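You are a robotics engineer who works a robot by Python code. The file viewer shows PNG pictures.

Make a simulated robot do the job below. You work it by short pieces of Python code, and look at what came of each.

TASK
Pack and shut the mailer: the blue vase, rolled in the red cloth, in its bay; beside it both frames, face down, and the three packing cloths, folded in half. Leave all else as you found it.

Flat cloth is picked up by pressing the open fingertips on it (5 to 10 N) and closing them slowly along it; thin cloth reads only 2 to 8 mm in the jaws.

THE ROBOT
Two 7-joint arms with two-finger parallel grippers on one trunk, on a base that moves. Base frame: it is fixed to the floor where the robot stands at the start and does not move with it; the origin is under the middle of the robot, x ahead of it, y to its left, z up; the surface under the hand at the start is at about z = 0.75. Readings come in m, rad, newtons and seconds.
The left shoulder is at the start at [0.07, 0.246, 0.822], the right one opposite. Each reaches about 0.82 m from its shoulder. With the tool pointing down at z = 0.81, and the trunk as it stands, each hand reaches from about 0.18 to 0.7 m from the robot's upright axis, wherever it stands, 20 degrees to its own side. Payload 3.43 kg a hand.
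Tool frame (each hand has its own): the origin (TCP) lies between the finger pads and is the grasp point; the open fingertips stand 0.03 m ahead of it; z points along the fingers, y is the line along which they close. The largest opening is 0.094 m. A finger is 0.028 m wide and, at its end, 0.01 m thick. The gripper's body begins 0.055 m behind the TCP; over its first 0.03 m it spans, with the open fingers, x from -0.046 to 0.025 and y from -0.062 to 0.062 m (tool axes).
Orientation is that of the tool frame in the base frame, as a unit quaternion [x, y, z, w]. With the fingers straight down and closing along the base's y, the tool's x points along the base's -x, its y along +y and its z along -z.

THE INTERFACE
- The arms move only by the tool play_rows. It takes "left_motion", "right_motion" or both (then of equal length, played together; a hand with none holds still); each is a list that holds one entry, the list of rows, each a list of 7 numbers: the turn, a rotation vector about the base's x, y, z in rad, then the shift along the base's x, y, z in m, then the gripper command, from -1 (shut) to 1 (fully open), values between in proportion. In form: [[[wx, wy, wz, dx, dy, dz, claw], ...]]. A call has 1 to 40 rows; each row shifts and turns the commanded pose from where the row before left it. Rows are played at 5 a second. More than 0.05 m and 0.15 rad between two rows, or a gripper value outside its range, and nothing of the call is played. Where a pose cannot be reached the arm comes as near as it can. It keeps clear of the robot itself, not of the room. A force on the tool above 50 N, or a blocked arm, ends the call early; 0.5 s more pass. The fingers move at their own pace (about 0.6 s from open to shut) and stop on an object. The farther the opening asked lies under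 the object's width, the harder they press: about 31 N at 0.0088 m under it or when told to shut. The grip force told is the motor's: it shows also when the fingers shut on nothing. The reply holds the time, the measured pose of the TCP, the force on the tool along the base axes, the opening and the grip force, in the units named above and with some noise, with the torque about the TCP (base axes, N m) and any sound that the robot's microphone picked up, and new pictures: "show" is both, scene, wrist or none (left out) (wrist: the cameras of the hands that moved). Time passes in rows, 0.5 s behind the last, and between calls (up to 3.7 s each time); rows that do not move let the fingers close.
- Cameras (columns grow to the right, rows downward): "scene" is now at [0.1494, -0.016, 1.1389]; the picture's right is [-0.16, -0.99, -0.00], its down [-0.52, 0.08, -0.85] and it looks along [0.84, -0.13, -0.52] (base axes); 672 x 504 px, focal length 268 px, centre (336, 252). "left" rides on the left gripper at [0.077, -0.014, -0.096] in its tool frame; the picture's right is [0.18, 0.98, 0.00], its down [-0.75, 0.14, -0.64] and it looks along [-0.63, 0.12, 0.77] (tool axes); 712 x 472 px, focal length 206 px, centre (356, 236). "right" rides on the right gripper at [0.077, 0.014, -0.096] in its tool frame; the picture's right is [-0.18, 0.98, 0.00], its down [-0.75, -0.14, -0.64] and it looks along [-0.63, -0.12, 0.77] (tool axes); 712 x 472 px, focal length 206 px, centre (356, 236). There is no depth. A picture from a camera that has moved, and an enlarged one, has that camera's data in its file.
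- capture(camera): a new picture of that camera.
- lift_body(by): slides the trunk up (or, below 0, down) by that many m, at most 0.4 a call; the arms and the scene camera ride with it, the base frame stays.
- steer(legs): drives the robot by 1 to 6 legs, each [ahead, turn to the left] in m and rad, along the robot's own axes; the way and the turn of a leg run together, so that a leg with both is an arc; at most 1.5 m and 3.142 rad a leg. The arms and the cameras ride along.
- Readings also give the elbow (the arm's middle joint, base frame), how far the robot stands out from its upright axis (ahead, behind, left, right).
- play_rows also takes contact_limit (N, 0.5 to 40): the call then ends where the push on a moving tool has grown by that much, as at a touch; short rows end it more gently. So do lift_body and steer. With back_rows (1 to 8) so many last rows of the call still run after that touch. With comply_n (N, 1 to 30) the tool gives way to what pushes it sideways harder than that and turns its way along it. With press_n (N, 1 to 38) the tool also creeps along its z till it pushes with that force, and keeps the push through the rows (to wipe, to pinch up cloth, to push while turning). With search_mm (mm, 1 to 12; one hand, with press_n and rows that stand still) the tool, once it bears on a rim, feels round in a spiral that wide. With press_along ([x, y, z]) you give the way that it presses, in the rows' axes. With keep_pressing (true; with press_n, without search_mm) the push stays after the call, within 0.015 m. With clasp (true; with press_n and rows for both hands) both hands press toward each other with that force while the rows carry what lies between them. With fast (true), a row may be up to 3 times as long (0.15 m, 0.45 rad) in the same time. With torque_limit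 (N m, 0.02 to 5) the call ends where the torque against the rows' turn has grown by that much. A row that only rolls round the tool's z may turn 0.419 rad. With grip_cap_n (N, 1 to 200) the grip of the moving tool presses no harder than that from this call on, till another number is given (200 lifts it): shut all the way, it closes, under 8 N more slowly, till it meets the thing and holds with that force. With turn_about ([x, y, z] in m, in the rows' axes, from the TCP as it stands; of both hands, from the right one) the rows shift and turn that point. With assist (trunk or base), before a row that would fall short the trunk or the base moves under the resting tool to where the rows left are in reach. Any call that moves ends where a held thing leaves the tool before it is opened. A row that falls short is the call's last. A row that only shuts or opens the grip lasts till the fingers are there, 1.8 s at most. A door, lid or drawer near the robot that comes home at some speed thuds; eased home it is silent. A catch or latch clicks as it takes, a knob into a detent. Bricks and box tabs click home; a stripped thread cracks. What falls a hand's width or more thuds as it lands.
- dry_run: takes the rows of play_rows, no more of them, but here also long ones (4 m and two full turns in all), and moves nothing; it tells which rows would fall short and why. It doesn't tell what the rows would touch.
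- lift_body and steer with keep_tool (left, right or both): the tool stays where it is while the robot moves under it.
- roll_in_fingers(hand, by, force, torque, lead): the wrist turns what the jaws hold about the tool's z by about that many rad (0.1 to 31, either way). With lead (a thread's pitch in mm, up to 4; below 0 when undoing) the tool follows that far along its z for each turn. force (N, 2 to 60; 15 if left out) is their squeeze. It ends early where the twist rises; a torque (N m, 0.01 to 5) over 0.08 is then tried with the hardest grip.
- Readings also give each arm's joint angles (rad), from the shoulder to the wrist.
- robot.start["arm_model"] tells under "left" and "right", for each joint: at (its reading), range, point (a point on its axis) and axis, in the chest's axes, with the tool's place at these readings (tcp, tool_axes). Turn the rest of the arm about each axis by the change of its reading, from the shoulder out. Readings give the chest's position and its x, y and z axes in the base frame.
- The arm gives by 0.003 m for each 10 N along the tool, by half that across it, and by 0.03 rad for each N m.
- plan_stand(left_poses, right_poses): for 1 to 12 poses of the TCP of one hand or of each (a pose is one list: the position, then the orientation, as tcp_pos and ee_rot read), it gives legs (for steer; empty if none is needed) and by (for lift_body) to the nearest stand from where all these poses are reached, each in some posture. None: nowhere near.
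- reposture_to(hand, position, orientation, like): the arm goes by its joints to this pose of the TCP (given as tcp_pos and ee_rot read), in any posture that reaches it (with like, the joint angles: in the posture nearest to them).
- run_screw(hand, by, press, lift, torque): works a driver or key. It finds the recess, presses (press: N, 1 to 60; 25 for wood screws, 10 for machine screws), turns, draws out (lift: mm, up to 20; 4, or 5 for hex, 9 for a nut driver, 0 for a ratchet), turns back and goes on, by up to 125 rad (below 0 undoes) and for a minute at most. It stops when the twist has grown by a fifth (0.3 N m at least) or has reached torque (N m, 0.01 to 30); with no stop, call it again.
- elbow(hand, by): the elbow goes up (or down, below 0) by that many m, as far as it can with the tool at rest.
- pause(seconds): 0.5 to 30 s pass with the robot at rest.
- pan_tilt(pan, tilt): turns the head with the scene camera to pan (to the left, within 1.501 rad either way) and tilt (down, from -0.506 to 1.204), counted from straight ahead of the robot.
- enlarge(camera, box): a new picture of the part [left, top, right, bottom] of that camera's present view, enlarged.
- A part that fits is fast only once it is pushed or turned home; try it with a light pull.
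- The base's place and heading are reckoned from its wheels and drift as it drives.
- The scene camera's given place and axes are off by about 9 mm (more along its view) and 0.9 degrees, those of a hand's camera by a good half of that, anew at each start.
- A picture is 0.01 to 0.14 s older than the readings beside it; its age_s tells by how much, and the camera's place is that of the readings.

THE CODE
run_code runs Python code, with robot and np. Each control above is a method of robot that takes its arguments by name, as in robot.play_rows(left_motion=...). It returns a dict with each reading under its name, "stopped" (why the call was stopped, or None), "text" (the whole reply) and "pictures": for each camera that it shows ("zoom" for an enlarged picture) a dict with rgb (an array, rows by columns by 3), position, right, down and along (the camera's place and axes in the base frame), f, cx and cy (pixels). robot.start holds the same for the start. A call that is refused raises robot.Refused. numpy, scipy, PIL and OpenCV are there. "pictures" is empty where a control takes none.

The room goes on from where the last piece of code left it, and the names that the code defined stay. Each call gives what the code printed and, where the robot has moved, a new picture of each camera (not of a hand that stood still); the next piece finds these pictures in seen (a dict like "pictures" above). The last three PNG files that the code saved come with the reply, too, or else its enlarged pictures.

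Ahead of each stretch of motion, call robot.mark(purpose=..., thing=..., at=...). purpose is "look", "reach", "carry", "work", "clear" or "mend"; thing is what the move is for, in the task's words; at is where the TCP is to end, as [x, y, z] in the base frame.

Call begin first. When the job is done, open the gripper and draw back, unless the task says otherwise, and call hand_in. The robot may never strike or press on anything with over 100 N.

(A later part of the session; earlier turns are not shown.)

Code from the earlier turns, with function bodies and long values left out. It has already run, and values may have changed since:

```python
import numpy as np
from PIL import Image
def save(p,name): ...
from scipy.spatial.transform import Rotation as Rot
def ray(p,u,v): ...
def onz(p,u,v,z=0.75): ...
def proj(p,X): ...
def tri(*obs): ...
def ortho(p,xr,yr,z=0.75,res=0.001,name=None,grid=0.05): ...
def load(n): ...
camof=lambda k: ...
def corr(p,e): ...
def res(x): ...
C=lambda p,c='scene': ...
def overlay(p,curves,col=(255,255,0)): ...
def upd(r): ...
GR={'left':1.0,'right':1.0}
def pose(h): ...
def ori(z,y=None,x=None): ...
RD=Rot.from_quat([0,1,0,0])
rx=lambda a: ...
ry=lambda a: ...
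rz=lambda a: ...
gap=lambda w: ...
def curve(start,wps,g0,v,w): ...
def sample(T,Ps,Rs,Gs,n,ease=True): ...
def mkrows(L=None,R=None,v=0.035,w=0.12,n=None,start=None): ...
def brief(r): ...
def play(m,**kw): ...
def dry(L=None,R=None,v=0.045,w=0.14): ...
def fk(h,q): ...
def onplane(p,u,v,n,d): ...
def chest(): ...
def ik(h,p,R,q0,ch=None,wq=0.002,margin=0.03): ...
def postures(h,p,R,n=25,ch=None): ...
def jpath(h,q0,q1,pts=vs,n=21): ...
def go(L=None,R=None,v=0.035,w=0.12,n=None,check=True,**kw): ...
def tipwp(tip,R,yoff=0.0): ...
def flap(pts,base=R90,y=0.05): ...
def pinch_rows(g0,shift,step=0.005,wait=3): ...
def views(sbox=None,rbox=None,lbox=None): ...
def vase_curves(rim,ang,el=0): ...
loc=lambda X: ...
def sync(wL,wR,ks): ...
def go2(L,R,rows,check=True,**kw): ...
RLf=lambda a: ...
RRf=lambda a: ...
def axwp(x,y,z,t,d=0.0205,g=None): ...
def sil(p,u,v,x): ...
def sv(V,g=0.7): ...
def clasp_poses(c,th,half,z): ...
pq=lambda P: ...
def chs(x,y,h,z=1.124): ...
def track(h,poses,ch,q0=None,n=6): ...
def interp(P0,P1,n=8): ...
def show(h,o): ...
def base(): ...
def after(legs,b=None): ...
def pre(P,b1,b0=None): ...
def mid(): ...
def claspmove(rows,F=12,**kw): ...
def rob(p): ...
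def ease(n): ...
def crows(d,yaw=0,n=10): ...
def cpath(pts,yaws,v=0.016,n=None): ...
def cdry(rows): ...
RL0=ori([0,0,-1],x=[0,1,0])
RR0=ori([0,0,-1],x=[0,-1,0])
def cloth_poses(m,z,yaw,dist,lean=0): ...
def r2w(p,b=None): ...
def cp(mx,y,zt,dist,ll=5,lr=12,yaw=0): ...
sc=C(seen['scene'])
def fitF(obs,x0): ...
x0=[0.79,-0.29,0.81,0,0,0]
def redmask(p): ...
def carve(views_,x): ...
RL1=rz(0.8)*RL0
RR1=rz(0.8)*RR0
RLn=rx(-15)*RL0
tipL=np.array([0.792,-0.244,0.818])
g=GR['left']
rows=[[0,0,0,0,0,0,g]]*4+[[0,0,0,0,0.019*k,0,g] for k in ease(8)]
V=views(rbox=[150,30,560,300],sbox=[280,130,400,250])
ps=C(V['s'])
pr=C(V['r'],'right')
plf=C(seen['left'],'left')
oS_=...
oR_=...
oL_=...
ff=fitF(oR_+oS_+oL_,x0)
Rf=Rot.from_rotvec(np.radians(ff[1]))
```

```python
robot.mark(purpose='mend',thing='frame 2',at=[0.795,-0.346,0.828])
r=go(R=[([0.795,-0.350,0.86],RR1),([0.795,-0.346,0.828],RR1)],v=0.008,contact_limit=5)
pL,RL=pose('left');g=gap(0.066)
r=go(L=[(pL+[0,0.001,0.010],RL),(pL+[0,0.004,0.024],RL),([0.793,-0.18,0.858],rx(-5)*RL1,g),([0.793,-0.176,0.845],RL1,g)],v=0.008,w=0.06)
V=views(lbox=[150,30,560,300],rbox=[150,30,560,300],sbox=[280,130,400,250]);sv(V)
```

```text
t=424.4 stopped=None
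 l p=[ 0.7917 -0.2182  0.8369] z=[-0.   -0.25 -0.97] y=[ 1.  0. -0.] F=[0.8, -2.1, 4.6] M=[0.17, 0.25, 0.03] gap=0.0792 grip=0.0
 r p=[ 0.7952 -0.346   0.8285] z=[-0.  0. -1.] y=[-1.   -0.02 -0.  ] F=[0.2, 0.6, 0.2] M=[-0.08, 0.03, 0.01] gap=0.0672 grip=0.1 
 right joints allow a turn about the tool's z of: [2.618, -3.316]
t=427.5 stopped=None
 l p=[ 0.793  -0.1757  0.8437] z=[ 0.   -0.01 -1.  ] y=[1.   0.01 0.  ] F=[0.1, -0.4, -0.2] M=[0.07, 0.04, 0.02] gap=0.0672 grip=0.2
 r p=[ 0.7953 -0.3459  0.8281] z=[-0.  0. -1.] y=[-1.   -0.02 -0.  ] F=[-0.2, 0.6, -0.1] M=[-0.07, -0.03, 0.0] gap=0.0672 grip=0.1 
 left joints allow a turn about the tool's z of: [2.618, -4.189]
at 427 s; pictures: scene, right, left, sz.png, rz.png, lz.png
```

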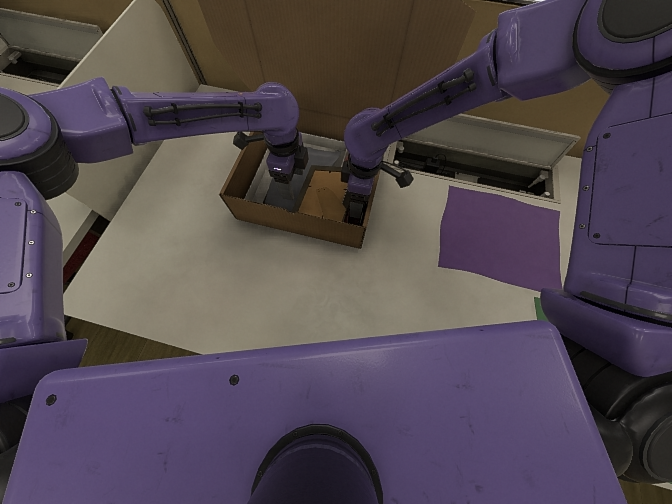

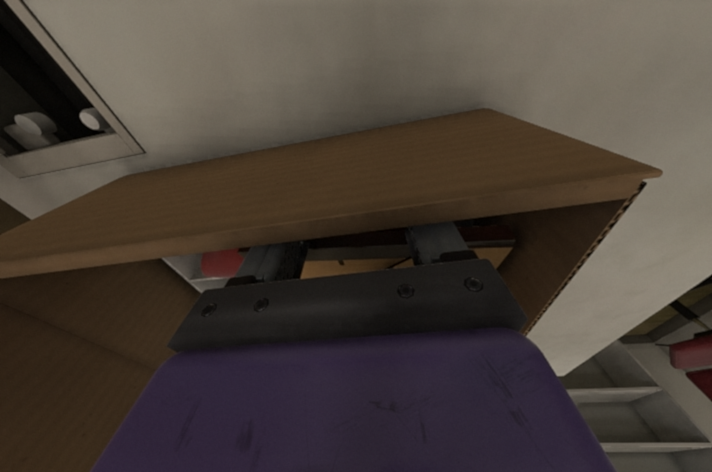

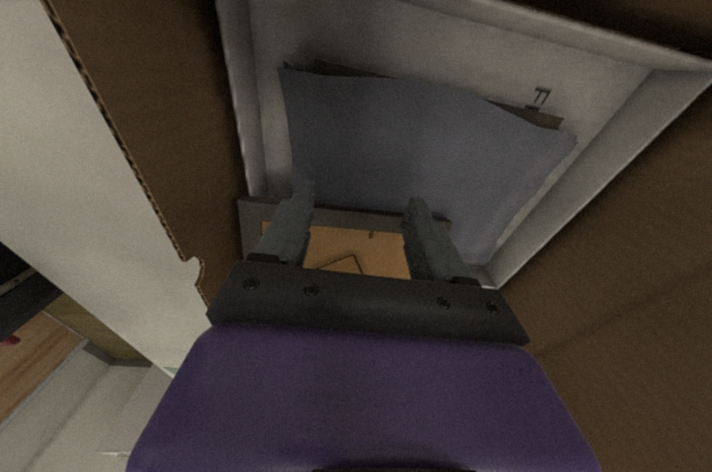

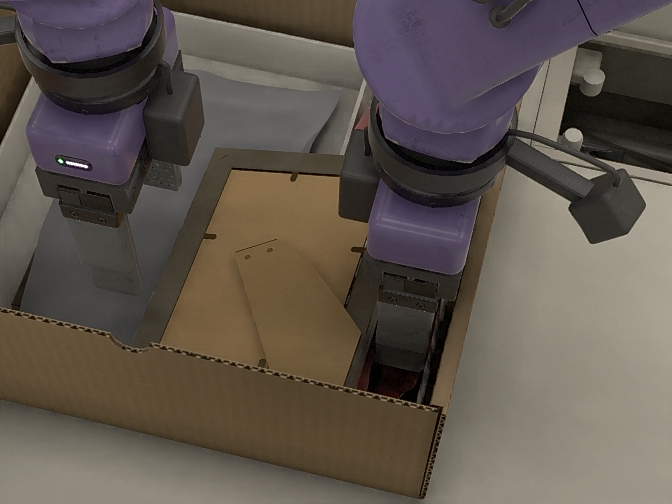

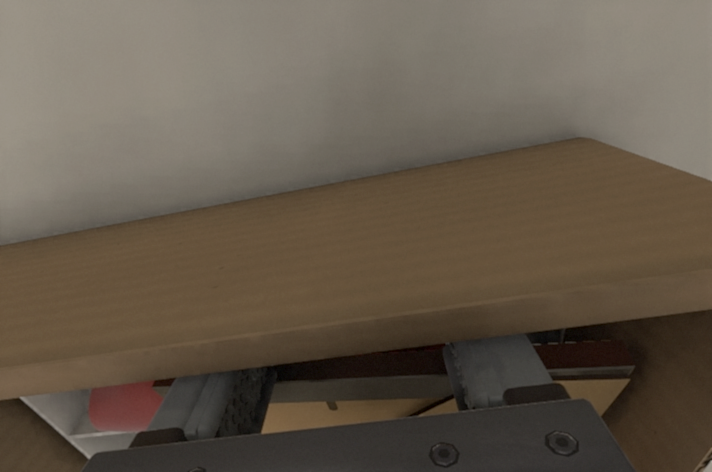

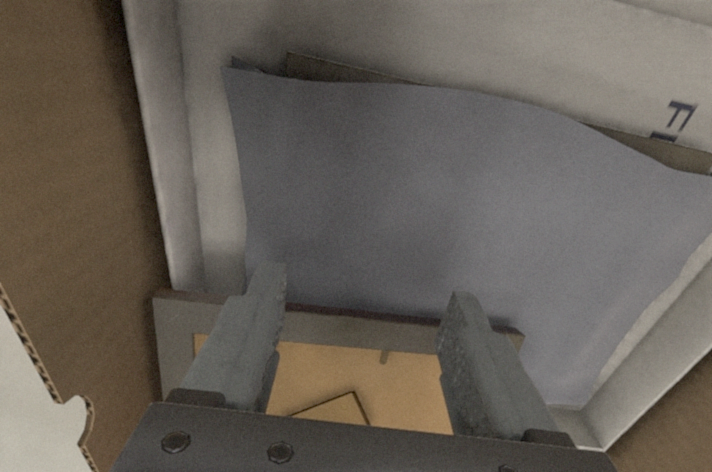

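```python
ps=C(V['s']);pr=C(V['r'],'right');pl=C(V['l'],'left')
oS_=[(ps,k,np.array(v)) for k,v in {'FL':(217,148),'rFL':(232,169),'tabR':(351,249),'tabL':(216,237),'h2':(277,239),'h1':(235,252),'standR':(361,331),'tabF':(293,181)}.items()]
oL_=[(pl,k,np.array(v)) for k,v in {'FL':(524,335),'NL':(152,297),'rNL':(192,333),'h1':(354,392),'tabL':(383,364)}.items()]
oR_=[(pr,k,np.array(v)) for k,v in {'tabR':(333,409),'NR':(637,366)}.items()]
print(fitF(oS_,x0),fitF(oL_,x0));ff=fitF(oR_+oS_+oL_,x0);print(ff)
Rf=Rot.from_rotvec(np.radians(ff[1]))
for u in(-0.093,-0.04,0.04,0.093): print(Rf.apply([u,-0.0685,0])+ff[0],Rf.apply([u,0.0685,0])+ff[0])
print('NL bottom',proj(pl,Rf.apply([-0.0935,0.068,-0.0105])+ff[0]),'FL bottom',proj(pl,Rf.apply([0.094,0.068,-0.0105])+ff[0]))
```

```text
(array([ 0.7906, -0.2588,  0.8095]), array([-12.5,   6. ,  -0.6]), np.float64(2.1)) (array([ 0.7942, -0.2605,  0.8081]), array([-12.1,   5.2,   0.5]), np.float64(1.7))
(array([ 0.7933, -0.2595,  0.8077]), array([-11.7,   6. ,  -0. ]), np.float64(3.7))
[ 0.7015 -0.3256  0.8312] [ 0.7001 -0.1914  0.8035]
[ 0.7542 -0.3262  0.8257] [ 0.7528 -0.192   0.798 ]
[ 0.8338 -0.327   0.8174] [ 0.8324 -0.1928  0.7897]
[ 0.8865 -0.3276  0.8119] [ 0.8851 -0.1934  0.7842]
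NL bottom [156.8293 286.7941] FL bottom [512.8859 325.6151]
at 427 s; pictures: none, as the robot has not moved
```

```python
Fc=np.array([0.7935,-0.260,0.808]);Rf=Rot.from_rotvec(np.radians([-12,5.6,0.1]));g=gap(0.062)
Lt=(Fc+Rf.apply([0,0.0875,0.0215]),Rf*RL0,g);Rt=(Fc+Rf.apply([0,-0.0865,0.0205]),Rf*RR0,g);print(Lt[0],Rt[0])
robot.mark(purpose='mend',thing='frame 2',at=list(map(float,Rt[0])))
r=go2([(Lt[0]+[0,0.002,0.008],Lt[1],g),Lt],[(Rt[0]+[0,-0.002,0],Rt[1],g),Rt],[5,3])
r=go(L=[(Lt[0]-[0,0,0.001],Lt[1],g)],R=[(Rt[0]-[0,0,0.001],Rt[1],g)],n=1,check=False,contact_limit=4)
r=claspmove([[0]*6]*7,F=22)
dd=np.linalg.norm(pose('left')[0]-pose('right')[0]);print(dd)
if 0.160<dd<0.167:
    r=claspmove([[0,0,0,0.004*k,0,0.012*k] for k in ease(6)],F=22);print(np.linalg.norm(pose('left')[0]-pose('right')[0]))
V=views(lbox=[150,30,560,300],rbox=[150,130,560,300],sbox=[280,130,400,250]);sv(V)
```

```text
[ 0.7945 -0.1699  0.8108] [ 0.7965 -0.3404  0.8459]
t=429.5 stopped=None
 l p=[ 0.795  -0.1694  0.8109] z=[-0.09 -0.2  -0.97] y=[ 1.   -0.01 -0.09] F=[0.4, -0.7, 0.6] M=[0.1, 0.04, -0.02] gap=0.0612 grip=0.1
 r p=[ 0.7964 -0.3405  0.8454] z=[-0.1  -0.21 -0.97] y=[-0.99  0.01  0.1 ] F=[0.6, -0.3, -0.4] M=[-0.02, 0.04, -0.07] gap=0.0612 grip=0.4 
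 left joints allow a turn about the tool's z of: [2.443, -4.538] | right joints allow a turn about the tool's z of: [1.92, -4.014]
t=430.1 stopped=None
 l p=[ 0.7946 -0.1703  0.8104] z=[-0.09 -0.2  -0.97] y=[ 1.   -0.01 -0.09] F=[0.5, 0.6, 1.2] M=[0.02, 0.0, 0.02] gap=0.0612 grip=0.0
 r p=[ 0.7964 -0.3403  0.8452] z=[-0.1  -0.2  -0.97] y=[-0.99  0.01  0.1 ] F=[-0.3, 0.2, 0.3] M=[-0.04, -0.04, 0.01] gap=0.0612 grip=0.0 
 left joints allow a turn about the tool's z of: [2.443, -4.538] | right joints allow a turn about the tool's z of: [1.92, -4.014]
t=431.7 stopped=None
 l p=[ 0.7944 -0.1741  0.8115] z=[-0.09 -0.18 -0.98] y=[ 1.   -0.01 -0.09] F=[0.0, 20.7, -2.1] M=[0.35, -0.08, -0.09] gap=0.0613 grip=0.3
 r p=[ 0.7971 -0.3344  0.8437] z=[-0.1  -0.23 -0.97] y=[-1.    0.01  0.1 ] F=[0.1, -21.2, 6.8] M=[-0.37, 0.16, 0.03] gap=0.0612 grip=1.1 
 left joints allow a turn about the tool's z of: [2.443, -4.538] | right joints allow a turn about the tool's z of: [1.92, -4.014]
0.16352437127229688
t=433.4 stopped=None
 l p=[ 0.7984 -0.1739  0.8213] z=[-0.09 -0.18 -0.98] y=[ 1.   -0.01 -0.09] F=[-1.3, 21.7, -5.7] M=[0.45, -0.16, -0.11] gap=0.0613 grip=0.3
 r p=[ 0.8012 -0.3341  0.8534] z=[-0.1  -0.23 -0.97] y=[-1.    0.01  0.1 ] F=[0.2, -21.7, 4.0] M=[-0.4, -0.01, 0.04] gap=0.0612 grip=0.0 
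 left joints allow a turn about the tool's z of: [2.443, -4.538] | right joints allow a turn about the tool's z of: [1.92, -4.014]
0.16340835351964111
at 433 s; pictures: scene, right, left, sz.png, rz.png, lz.png
```

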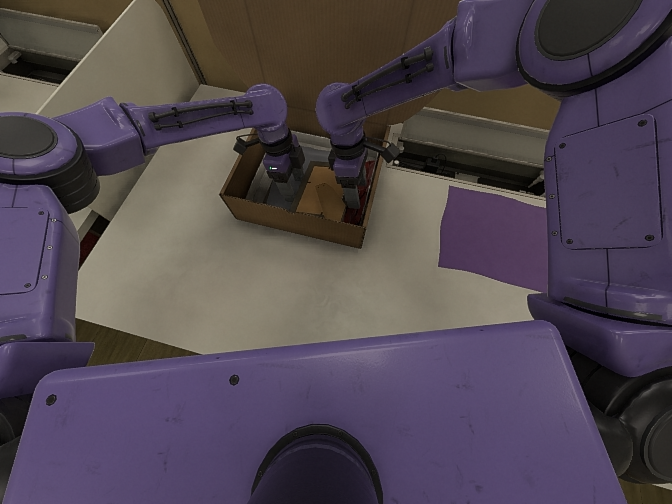

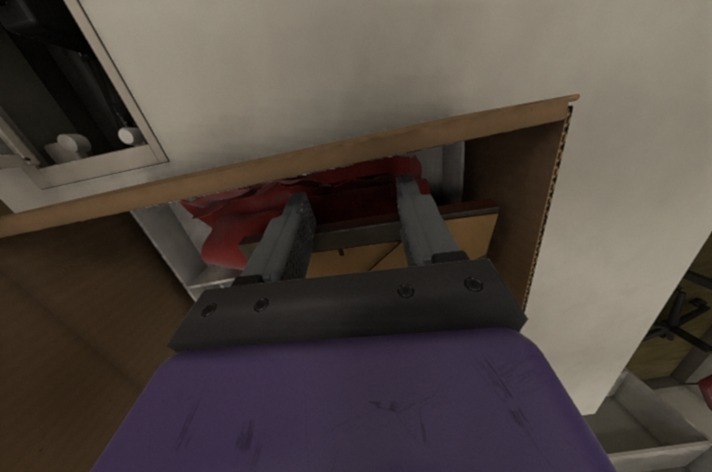

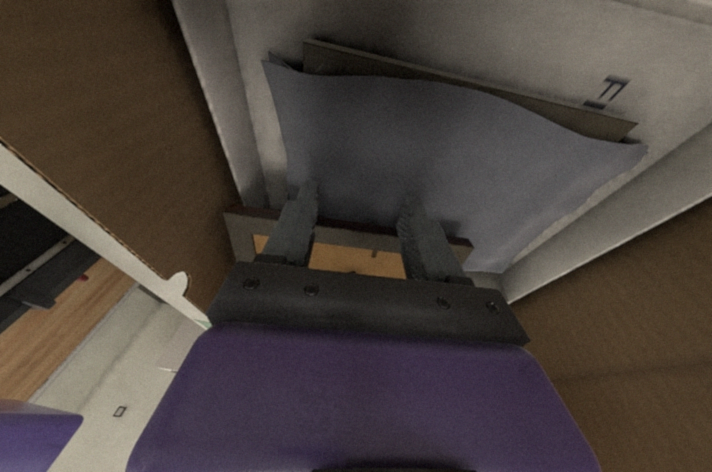

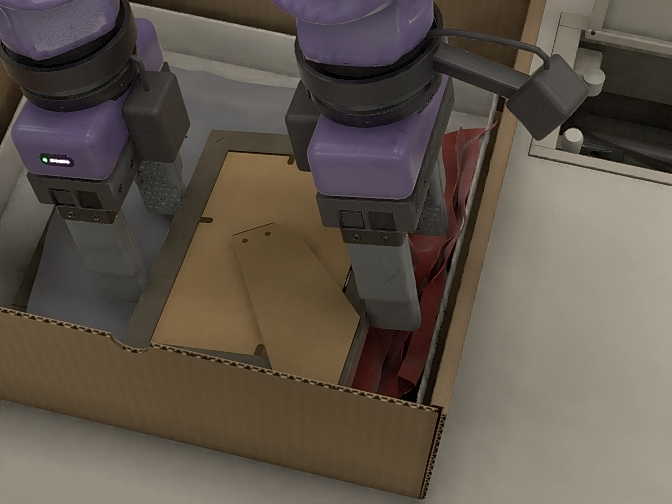

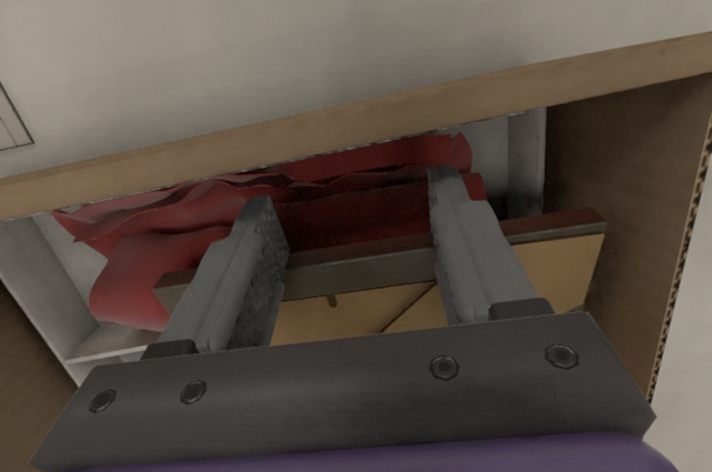

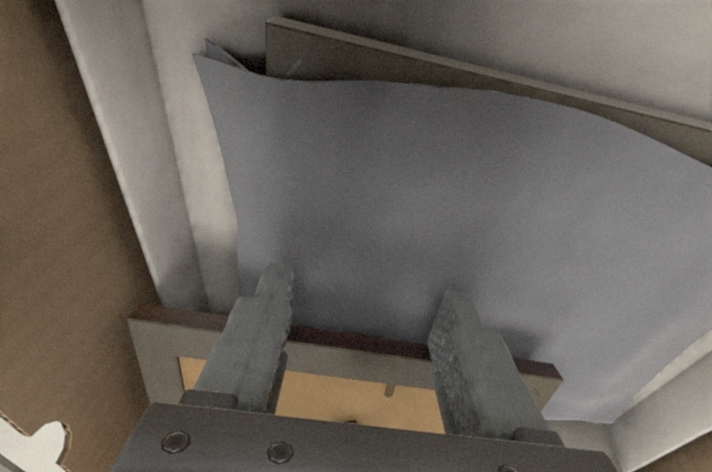

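```python
def held(): 
    d=np.linalg.norm(pose('left')[0]-pose('right')[0]);print('dist',round(d,4),mid());return 0.160<d<0.167
e=pose('left')[0]-pose('right')[0];roll=np.arctan2(-e[2],e[1]);zl=(pose('left')[1].apply([0,0,1])+pose('right')[1].apply([0,0,1]))/2;pitch=np.arctan2(-zl[0],-zl[2])
rv=(rz(0.5)*Rot.from_rotvec([roll,-pitch,0])).as_rotvec();print(np.degrees(rv))
d=np.array([0.838,-0.245,0.853])-mid()
robot.mark(purpose='carry',thing='frame 2',at=[0.843,-0.25,0.805])
r=claspmove([list(rv*k)+list(d*k) for k in ease(14)],F=23)
if held():
    d=np.array([0.843,-0.169,0.850])-mid();k=np.r_[0.2,0.45,0.7,0.9,np.ones(17),0.9,0.7,0.45,0.2];k/=k.sum()
    r=claspmove([[0,0,0]+list(d*q) for q in k],F=23);held()
V=views(rbox=[150,0,560,300],sbox=[250,120,400,250]);sv(V)
```

```text
[11.3544 -5.4208  0.498 ]
t=436.7 stopped=None
 l p=[ 0.8379 -0.1633  0.8521] z=[-0.    0.01 -1.  ] y=[1.   0.01 0.  ] F=[-1.5, 22.2, -1.5] M=[0.36, -0.17, -0.11] gap=0.0613 grip=0.6
 r p=[ 0.8398 -0.3267  0.852 ] z=[-0.   -0.04 -1.  ] y=[-1.   -0.01  0.  ] F=[1.0, -21.9, -0.2] M=[-0.39, 0.1, 0.04] gap=0.0612 grip=0.2 
 left joints allow a turn about the tool's z of: [2.618, -4.189] | right joints allow a turn about the tool's z of: [2.618, -3.316]
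dist 0.1634 [ 0.8388 -0.245   0.852 ]
t=442.1 stopped=None
 l p=[ 0.8416 -0.0878  0.8501] z=[-0.    0.02 -1.  ] y=[1.   0.01 0.  ] F=[-0.3, 22.9, -2.0] M=[0.51, -0.12, -0.03] gap=0.0613 grip=0.5
 r p=[ 0.8442 -0.2512  0.85  ] z=[-0.   -0.04 -1.  ] y=[-1.   -0.01  0.  ] F=[0.1, -23.5, 0.1] M=[-0.4, 0.06, 0.09] gap=0.0612 grip=0.2 
 left joints allow a turn about the tool's z of: [2.443, -4.363] | right joints allow a turn about the tool's z of: [2.094, -3.316]
dist 0.1634 [ 0.8429 -0.1695  0.85  ]
at 442 s; pictures: scene, right, left, sz.png, rz.png
```

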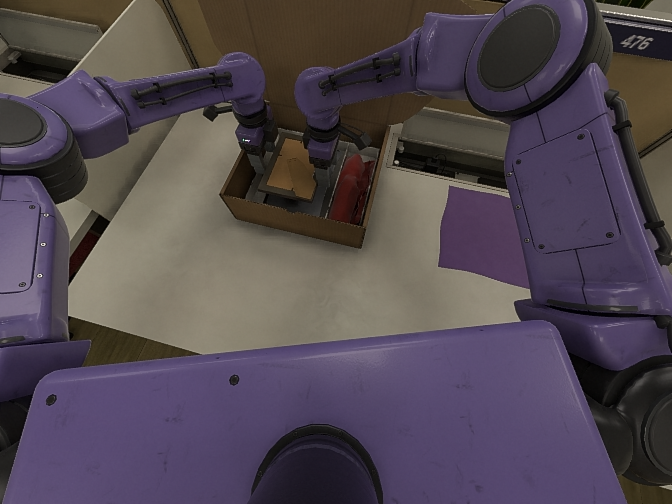

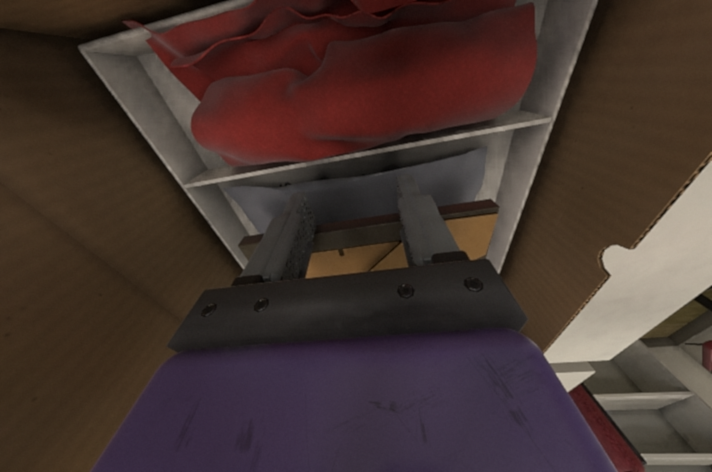

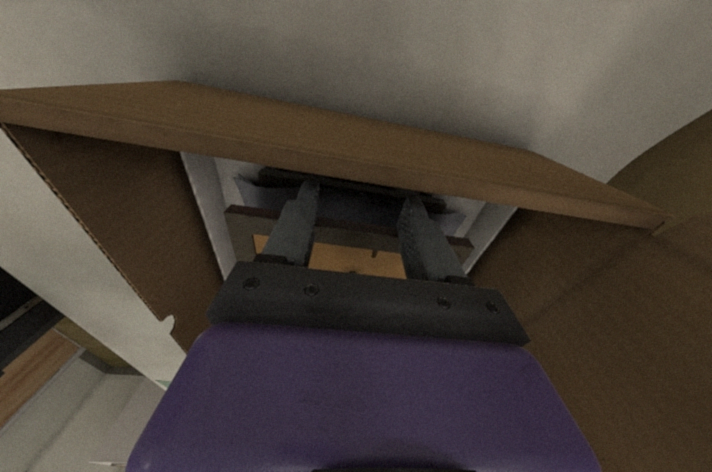

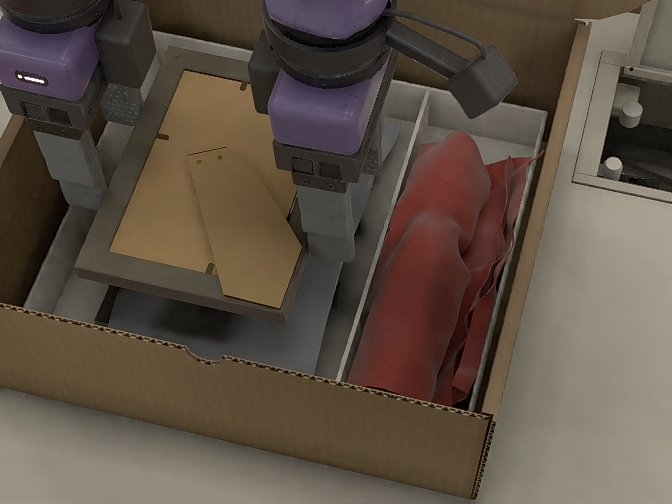

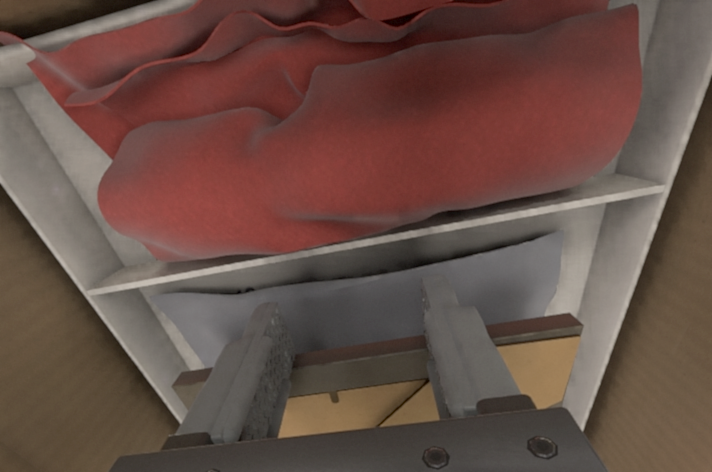

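```python
rows=[[0,0,0,0,0,-z] for z in(0.002,0.004,0.005,0.005,0.005,0.005,0.005,0.004,0.003,0.003,0.002,0.002,0.002,0.002,0.002,0.002)]
r=claspmove(rows,F=20,contact_limit=6);held()
```

```text
t=445.8 stopped=stopped in row 16 (right hand): the force on the tool changed by as much as was asked; the commanded pose now lies on the row's line, as far along as the tool got
 l p=[ 0.8411 -0.0875  0.8014] z=[-0.01  0.02 -1.  ] y=[ 1.    0.01 -0.01] F=[-0.3, 2.0, 0.0] M=[-0.02, 0.01, 0.0] gap=0.0613 grip=0.6
 r p=[ 0.8442 -0.2514  0.8035] z=[-0.01 -0.04 -1.  ] y=[-1.   -0.01  0.01] F=[0.0, -2.2, 1.6] M=[-0.02, 0.0, 0.03] gap=0.0612 grip=0.1 
 left joints allow a turn about the tool's z of: [2.269, -4.538] | right joints allow a turn about the tool's z of: [2.269, -3.142] | stopped in row 16 (right hand): the force on the tool changed by as much as was asked; the commanded pose now lies on the row's line, as far along as the tool got
dist 0.1639 [ 0.8426 -0.1694  0.8024]
at 446 s; pictures: scene, right, left
```

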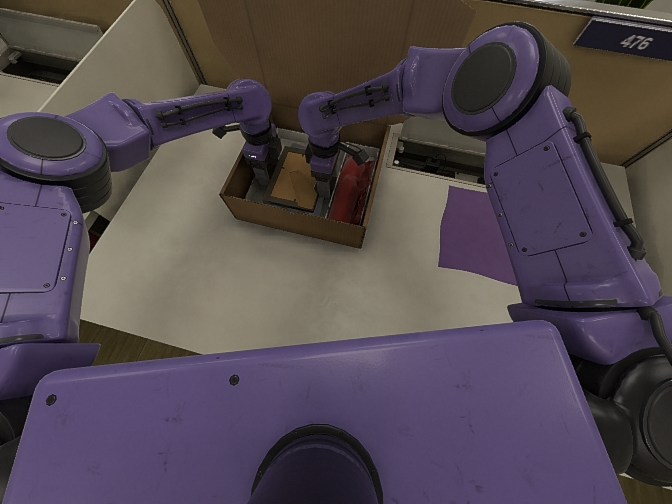

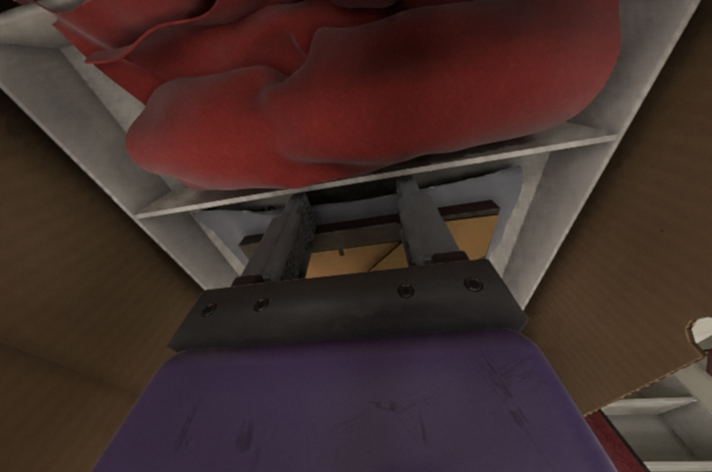

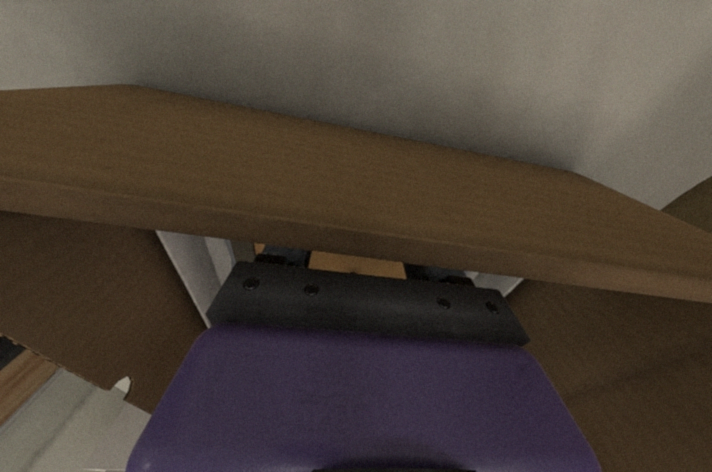

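```python
(pL,RL),(pR,RR)=pose('left'),pose('right')
robot.mark(purpose='clear',thing='frame 2',at=[0.82,-0.27,0.925])
r=go2([(pL+[0,0.004,0.002],RL0),(pL+[0,0.004,0.04],RL0),([0.815,-0.08,0.925],RL0)],
      [(pR+[0,-0.003,0.003],RR0),(pR+[0,-0.004,0.04],RR0),([0.825,-0.27,0.925],RR0)],[2,2,4])
V=views(rbox=[120,0,480,240],sbox=[250,120,400,250]);sv(V)
```

```text
t=448.2 stopped=None
 l p=[ 0.8158 -0.0798  0.926 ] z=[ 0.01 -0.   -1.  ] y=[ 1.   -0.    0.01] F=[0.1, 0.5, -0.3] M=[-0.07, 0.03, 0.0] gap=0.0612 grip=0.1
 r p=[ 0.8255 -0.2698  0.9249] z=[ 0.01  0.   -1.  ] y=[-1.    0.   -0.01] F=[-0.2, -0.3, 0.0] M=[-0.01, -0.03, 0.03] gap=0.0612 grip=0.2 
 left joints allow a turn about the tool's z of: [2.443, -4.538] | right joints allow a turn about the tool's z of: [1.92, -3.665]
at 448 s; pictures: scene, right, left, sz.png, rz.png
```

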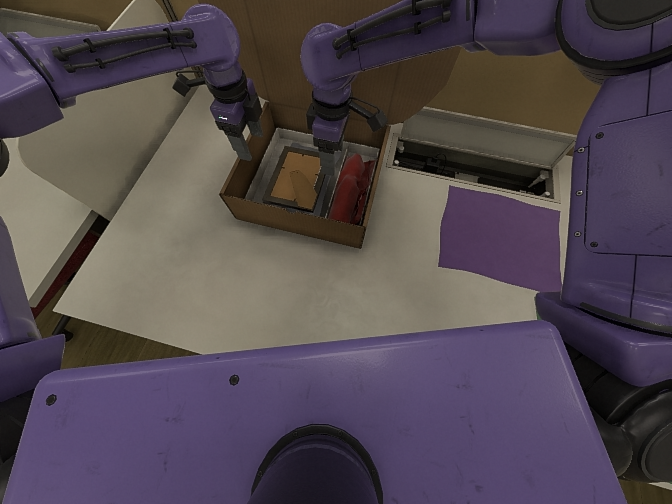

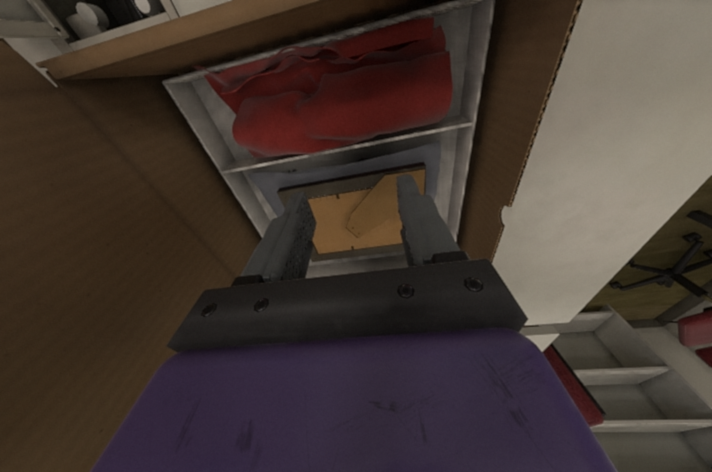

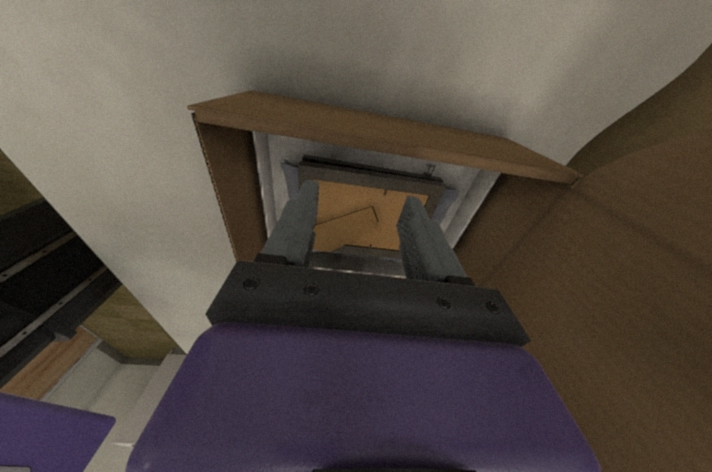

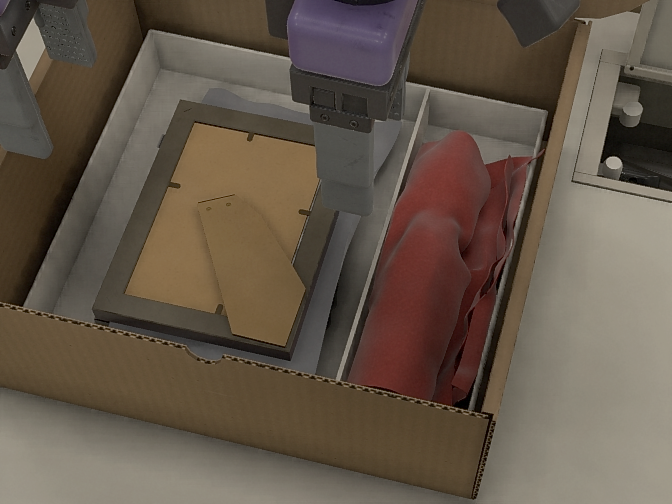

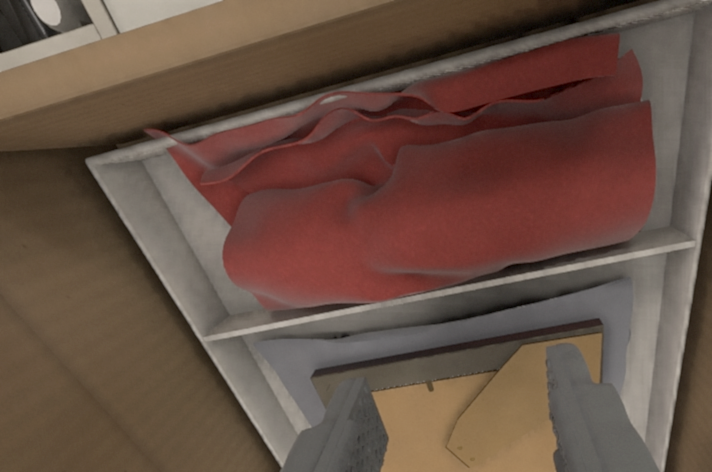

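```python
pr=C(V['r'],'right');ps=C(V['s'])
a=ortho(pr,(0.69,1.0),(-0.39,-0.25),z=0.785,res=0.0005,grid=0.02);b=ortho(ps,(0.69,1.0),(-0.39,-0.25),z=0.785,res=0.0005,grid=0.02);c_=ortho(pr,(0.69,1.0),(-0.39,-0.25),z=0.80,res=0.0005,grid=0.02)
Image.fromarray((np.clip((np.hstack([a,b,c_])/255.)**0.6,0,1)*255).astype(np.uint8)).resize((1260,930)).save('a.png')
```

```text
at 448 s; pictures: a.png
```

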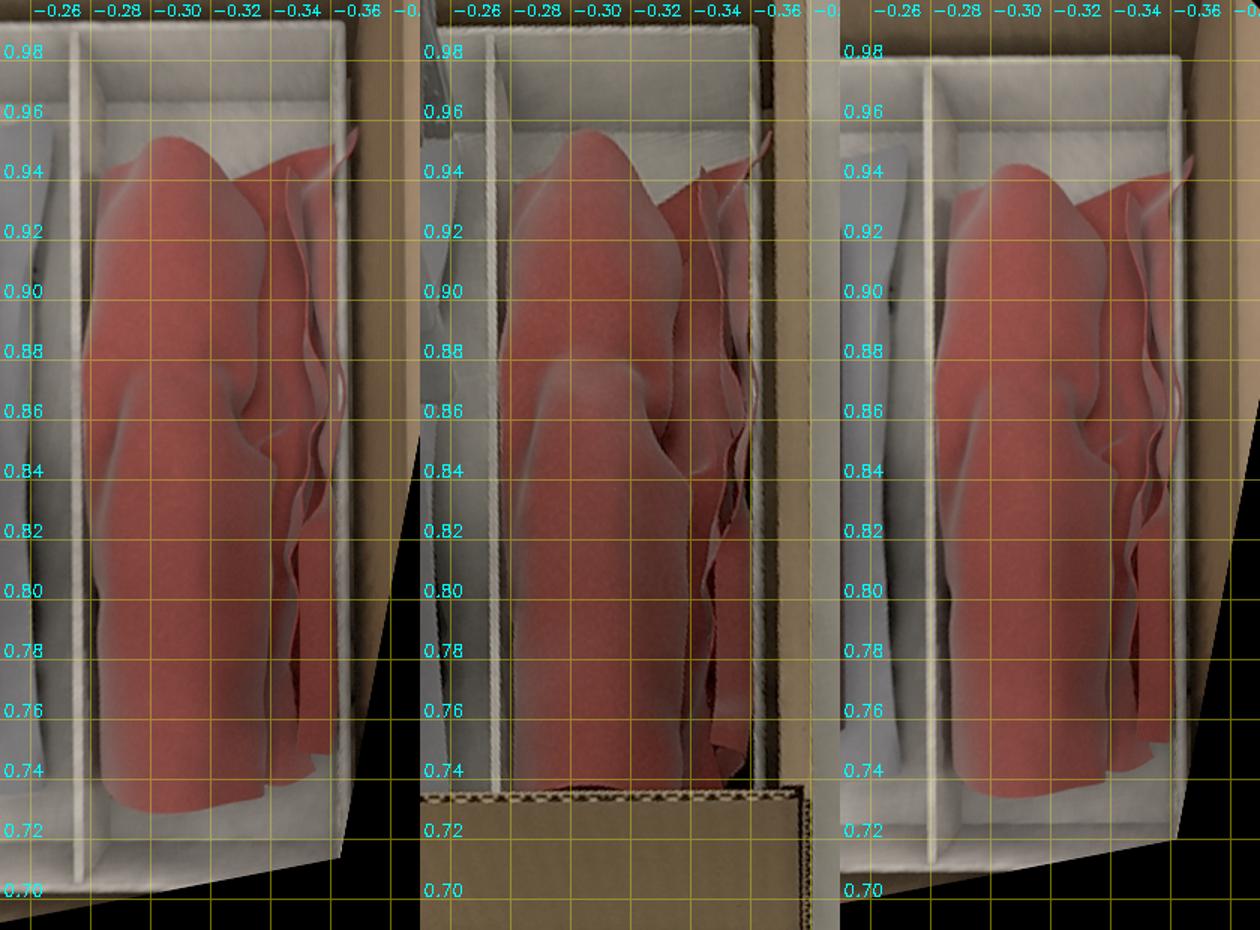

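```python
XV=0.822;g=gap(0.057)
robot.mark(purpose='mend',thing='blue vase in the red cloth',at=list(map(float,axwp(XV,-0.318,0.783,-9,0.0215)[0])))
r=go(R=[([0.824,-0.295,0.915],rz(50)*RD,g),([XV,-0.310,0.875],RD,g),([XV,-0.3105,0.8235],RD,g,0.012),([XV,-0.3175,0.823],rx(-2)*RD,g,0.004)],v=0.025,w=0.13)
r=go(R=[axwp(XV,-0.318,0.7835,-9,0.0215,g)],v=0.004,w=0.03,contact_limit=6)
V=views(rbox=[200,0,560,300],sbox=[310,130,400,240]);sv(V)
```

```text
t=452.6 stopped=None
 l p=[ 0.8158 -0.0797  0.9261] z=[ 0.01 -0.   -1.  ] y=[ 1.   -0.    0.01] F=[0.0, -0.1, -0.9] M=[0.01, 0.01, 0.01] gap=0.0612 grip=0.1
 r p=[ 0.8218 -0.3175  0.8234] z=[-0.01 -0.03 -1.  ] y=[ 0.    1.   -0.03] F=[-2.3, -1.5, 3.7] M=[0.18, -0.29, 0.18] gap=0.0582 grip=0.2 
 right joints allow a turn about the tool's z of: [0.698, -4.887]
t=454.6 stopped=None
 l p=[ 0.8157 -0.0796  0.9261] z=[ 0.01 -0.   -1.  ] y=[ 1.   -0.    0.01] F=[-0.4, 0.2, -0.4] M=[-0.02, -0.05, 0.01] gap=0.0612 grip=0.0
 r p=[ 0.8215 -0.315   0.8045] z=[ 0.01 -0.15 -0.99] y=[-0.    0.99 -0.15] F=[0.5, -0.5, 0.4] M=[0.05, 0.06, -0.02] gap=0.0571 grip=0.0 
 right joints allow a turn about the tool's z of: [0.698, -4.887]
at 455 s; pictures: scene, right, sz.png, rz.png
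```

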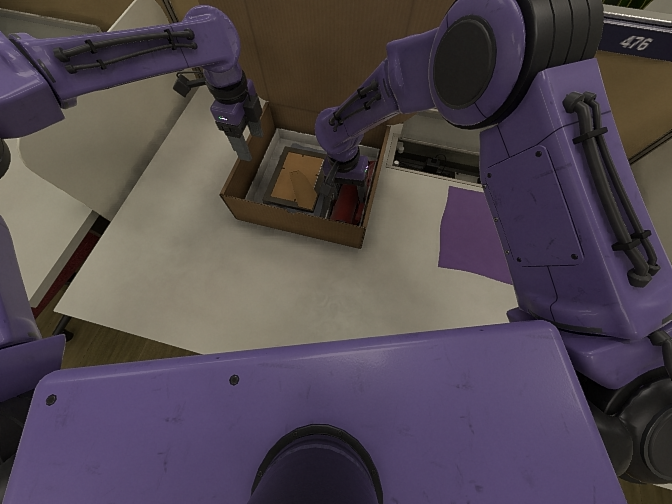

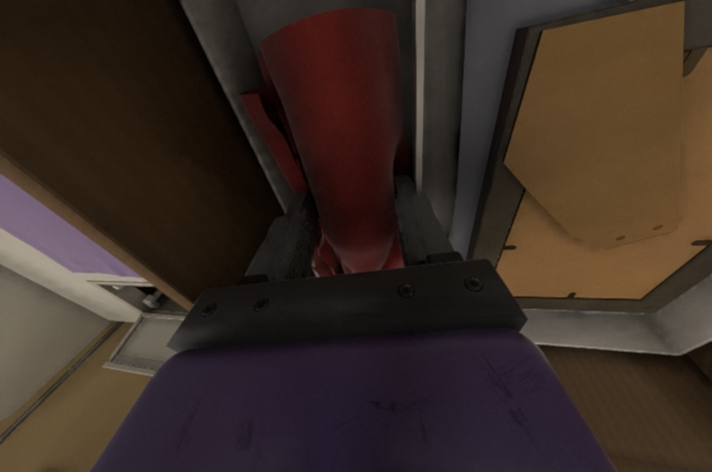

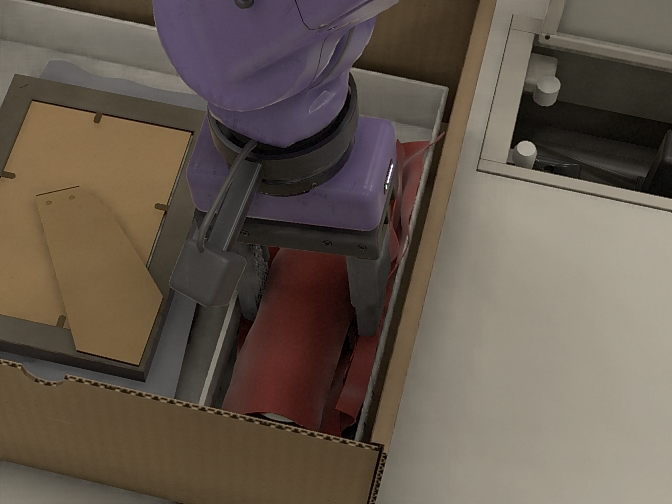

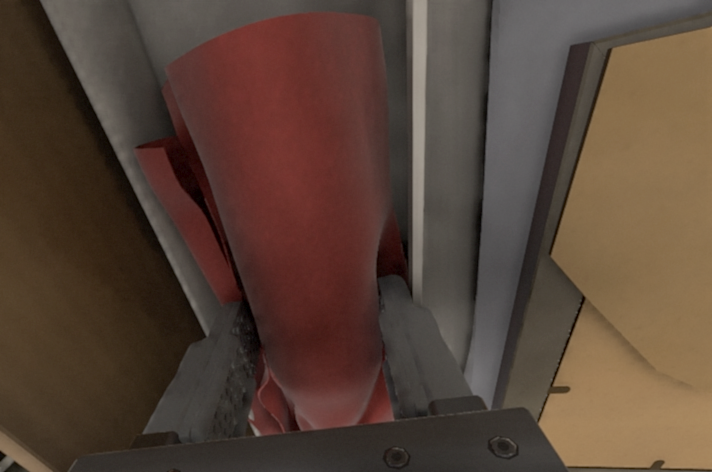

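```python
r=play({'right_motion':[[[0,0,0,0,0,0,-1]]*2]},grip_cap_n=22)
if 0.044<r['right_finger_gap']<0.056:
    r=go(R=[axwp(XV,-0.318,0.82,-9,0.0215,-1)+(0.012,),axwp(0.81,-0.325,0.92,-14,0.0215,-1),axwp(0.775,-0.37,1.015,-25,0.0215,-1)],v=0.025,w=0.08)
V=views(rbox=[200,0,560,300],sbox=[300,90,460,250]);sv(V)
```

```text
t=455.5 stopped=None
 l p=[ 0.8157 -0.0797  0.9262] z=[ 0.01 -0.   -1.  ] y=[ 1.   -0.    0.01] F=[-0.1, 0.6, -0.2] M=[-0.07, 0.0, 0.02] gap=0.0612 grip=0.0
 r p=[ 0.8216 -0.3148  0.8045] z=[ 0.01 -0.16 -0.99] y=[-0.    0.99 -0.16] F=[0.3, -0.5, 0.4] M=[0.04, 0.06, -0.01] gap=0.0494 grip=18.5 
 right joints allow a turn about the tool's z of: [0.698, -4.887]
t=458.8 stopped=None
 l p=[ 0.8154 -0.08    0.9258] z=[ 0. -0. -1.] y=[ 1. -0.  0.] F=[0.3, 0.1, -0.4] M=[0.0, 0.05, 0.0] gap=0.0612 grip=0.1
 r p=[ 0.7748 -0.3605  1.0342] z=[-0.   -0.42 -0.91] y=[-0.    0.91 -0.42] F=[0.4, -0.2, -2.6] M=[0.02, 0.06, -0.05] gap=0.0490 grip=18.0 
 right joints allow a turn about the tool's z of: [0.524, -5.76]
at 459 s; pictures: scene, right, sz.png, rz.png
```

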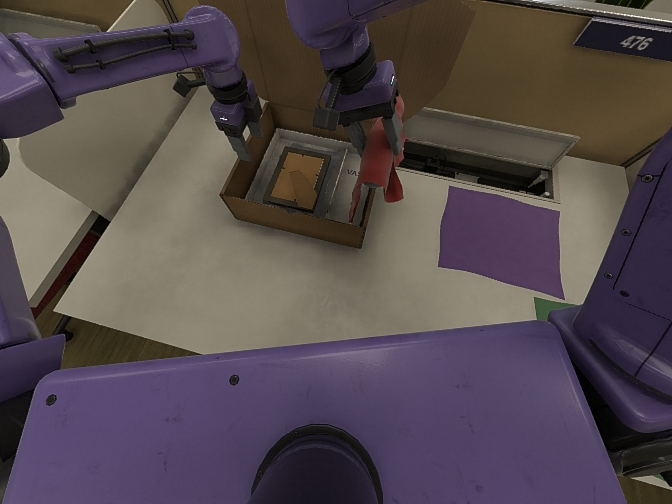

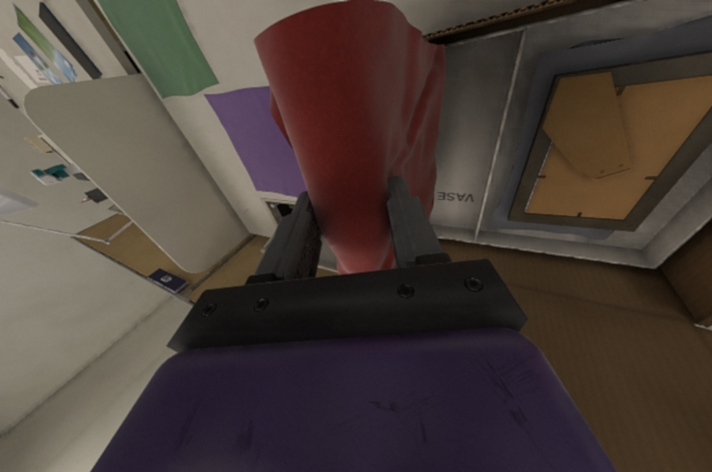

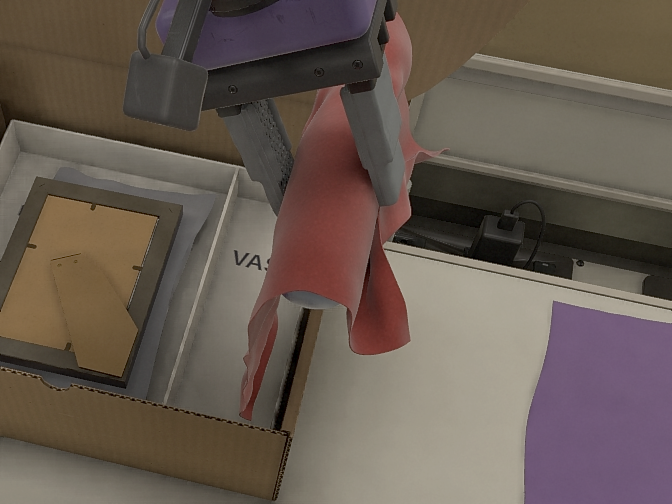

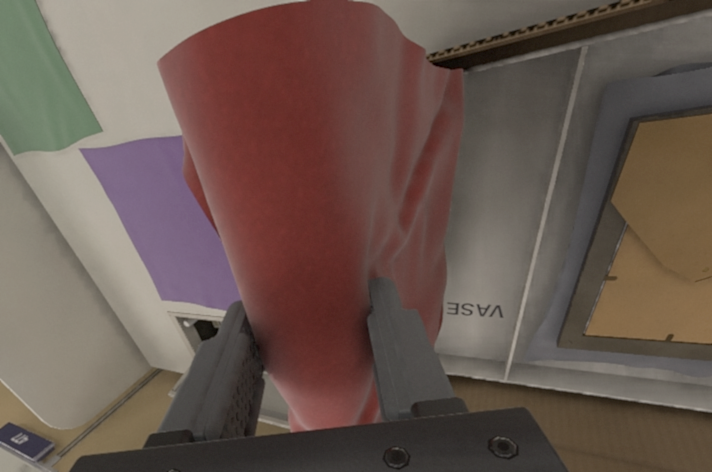

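```python
ps=C(V['s']);pr=C(V['r'],'right')
p,R=pose('right');ax=p+R.apply([0,0,0.0215]);print(ax)
for uv in((310,308),(283,295),(345,303),(310,289)): print(uv,onz(ps,*uv,ax[2]).round(3),onz(ps,*uv,ax[2]-0.024).round(3),onz(ps,*uv,ax[2]+0.026).round(3))
print('near top',onplane(pr,290,5,np.array([0,0,1.]),ax[2]+0.024), 'far',onz(ps,398,15,ax[2]),onz(ps,398,15,ax[2]+0.02))
V2=views(sbox=[345,165,415,230],lbox=[130,60,560,330]);sv(V2)
```

```text
[ 0.7748 -0.3696  1.0147]
(310, 308) [ 0.686 -0.374  1.015] [ 0.704 -0.373  0.991] [ 0.667 -0.374  1.041]
(283, 295) [ 0.69  -0.358  1.015] [ 0.708 -0.357  0.991] [ 0.67  -0.36   1.041]
(345, 303) [ 0.694 -0.39   1.015] [ 0.712 -0.391  0.991] [ 0.674 -0.39   1.041]
(310, 289) [ 0.697 -0.371  1.015] [ 0.716 -0.37   0.991] [ 0.677 -0.372  1.041]
near top [ 0.6856 -0.3471  1.0387] far [ 0.9097 -0.3808  1.0147] [ 0.8825 -0.3808  1.0347]
at 460 s; pictures: sz.png, lz.png
```

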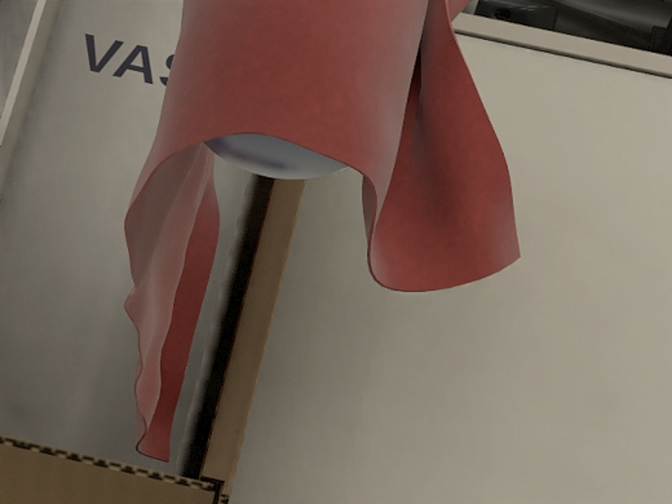

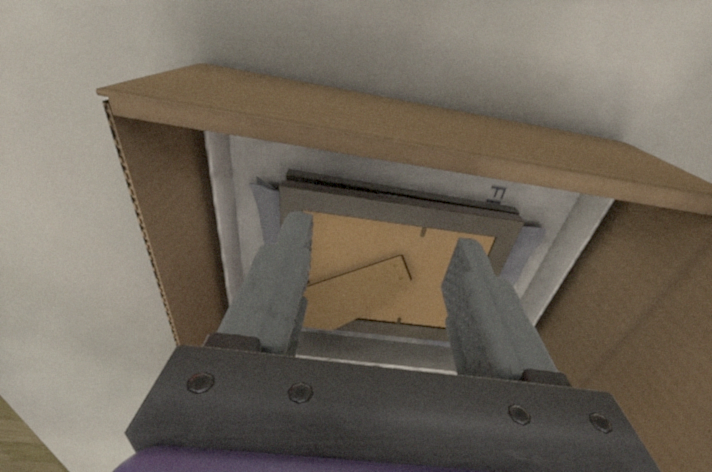

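```python
legs=[[-0.20,-0.36]]
robot.mark(purpose='mend',thing='blue vase in the red cloth',at=[0.515,-0.52,0.8])
r=upd(robot.steer(legs=legs));brief(r);print(base())
sc=C(r['pictures']['scene']);pr=C(r['pictures']['right'],'right');pl=C(r['pictures']['left'],'left')
Image.fromarray(ortho(sc,(0.33,0.80),(-0.9,-0.3),z=0.75,res=0.001,grid=0.05)).save('a.png')
```

```text
t=467.5 stopped=None
 l p=[ 0.7028 -0.3191  0.9263] z=[ 0. -0. -1.] y=[ 0.93 -0.36  0.  ] F=[-0.1, 0.0, -0.4] M=[0.0, -0.01, 0.01] gap=0.0612 grip=0.1
 r p=[ 0.5646 -0.567   1.0345] z=[-0.15 -0.4  -0.91] y=[ 0.32  0.85 -0.42] F=[0.1, -0.8, -2.7] M=[0.07, 0.03, -0.07] gap=0.0490 grip=18.3 
 
[ 0.1092 -0.4431 -0.007 ]
Traceback (most recent call last):
  File "code185", line 4, in <module>
    sc=C(r['pictures']['scene']);pr=C(r['pictures']['right'],'right');pl=C(r['pictures']['left'],'left')
                                      ~~~~~~~~~~~~~^^^^^^^^^
KeyError: 'right'
at 468 s; pictures: scene, right, left
```

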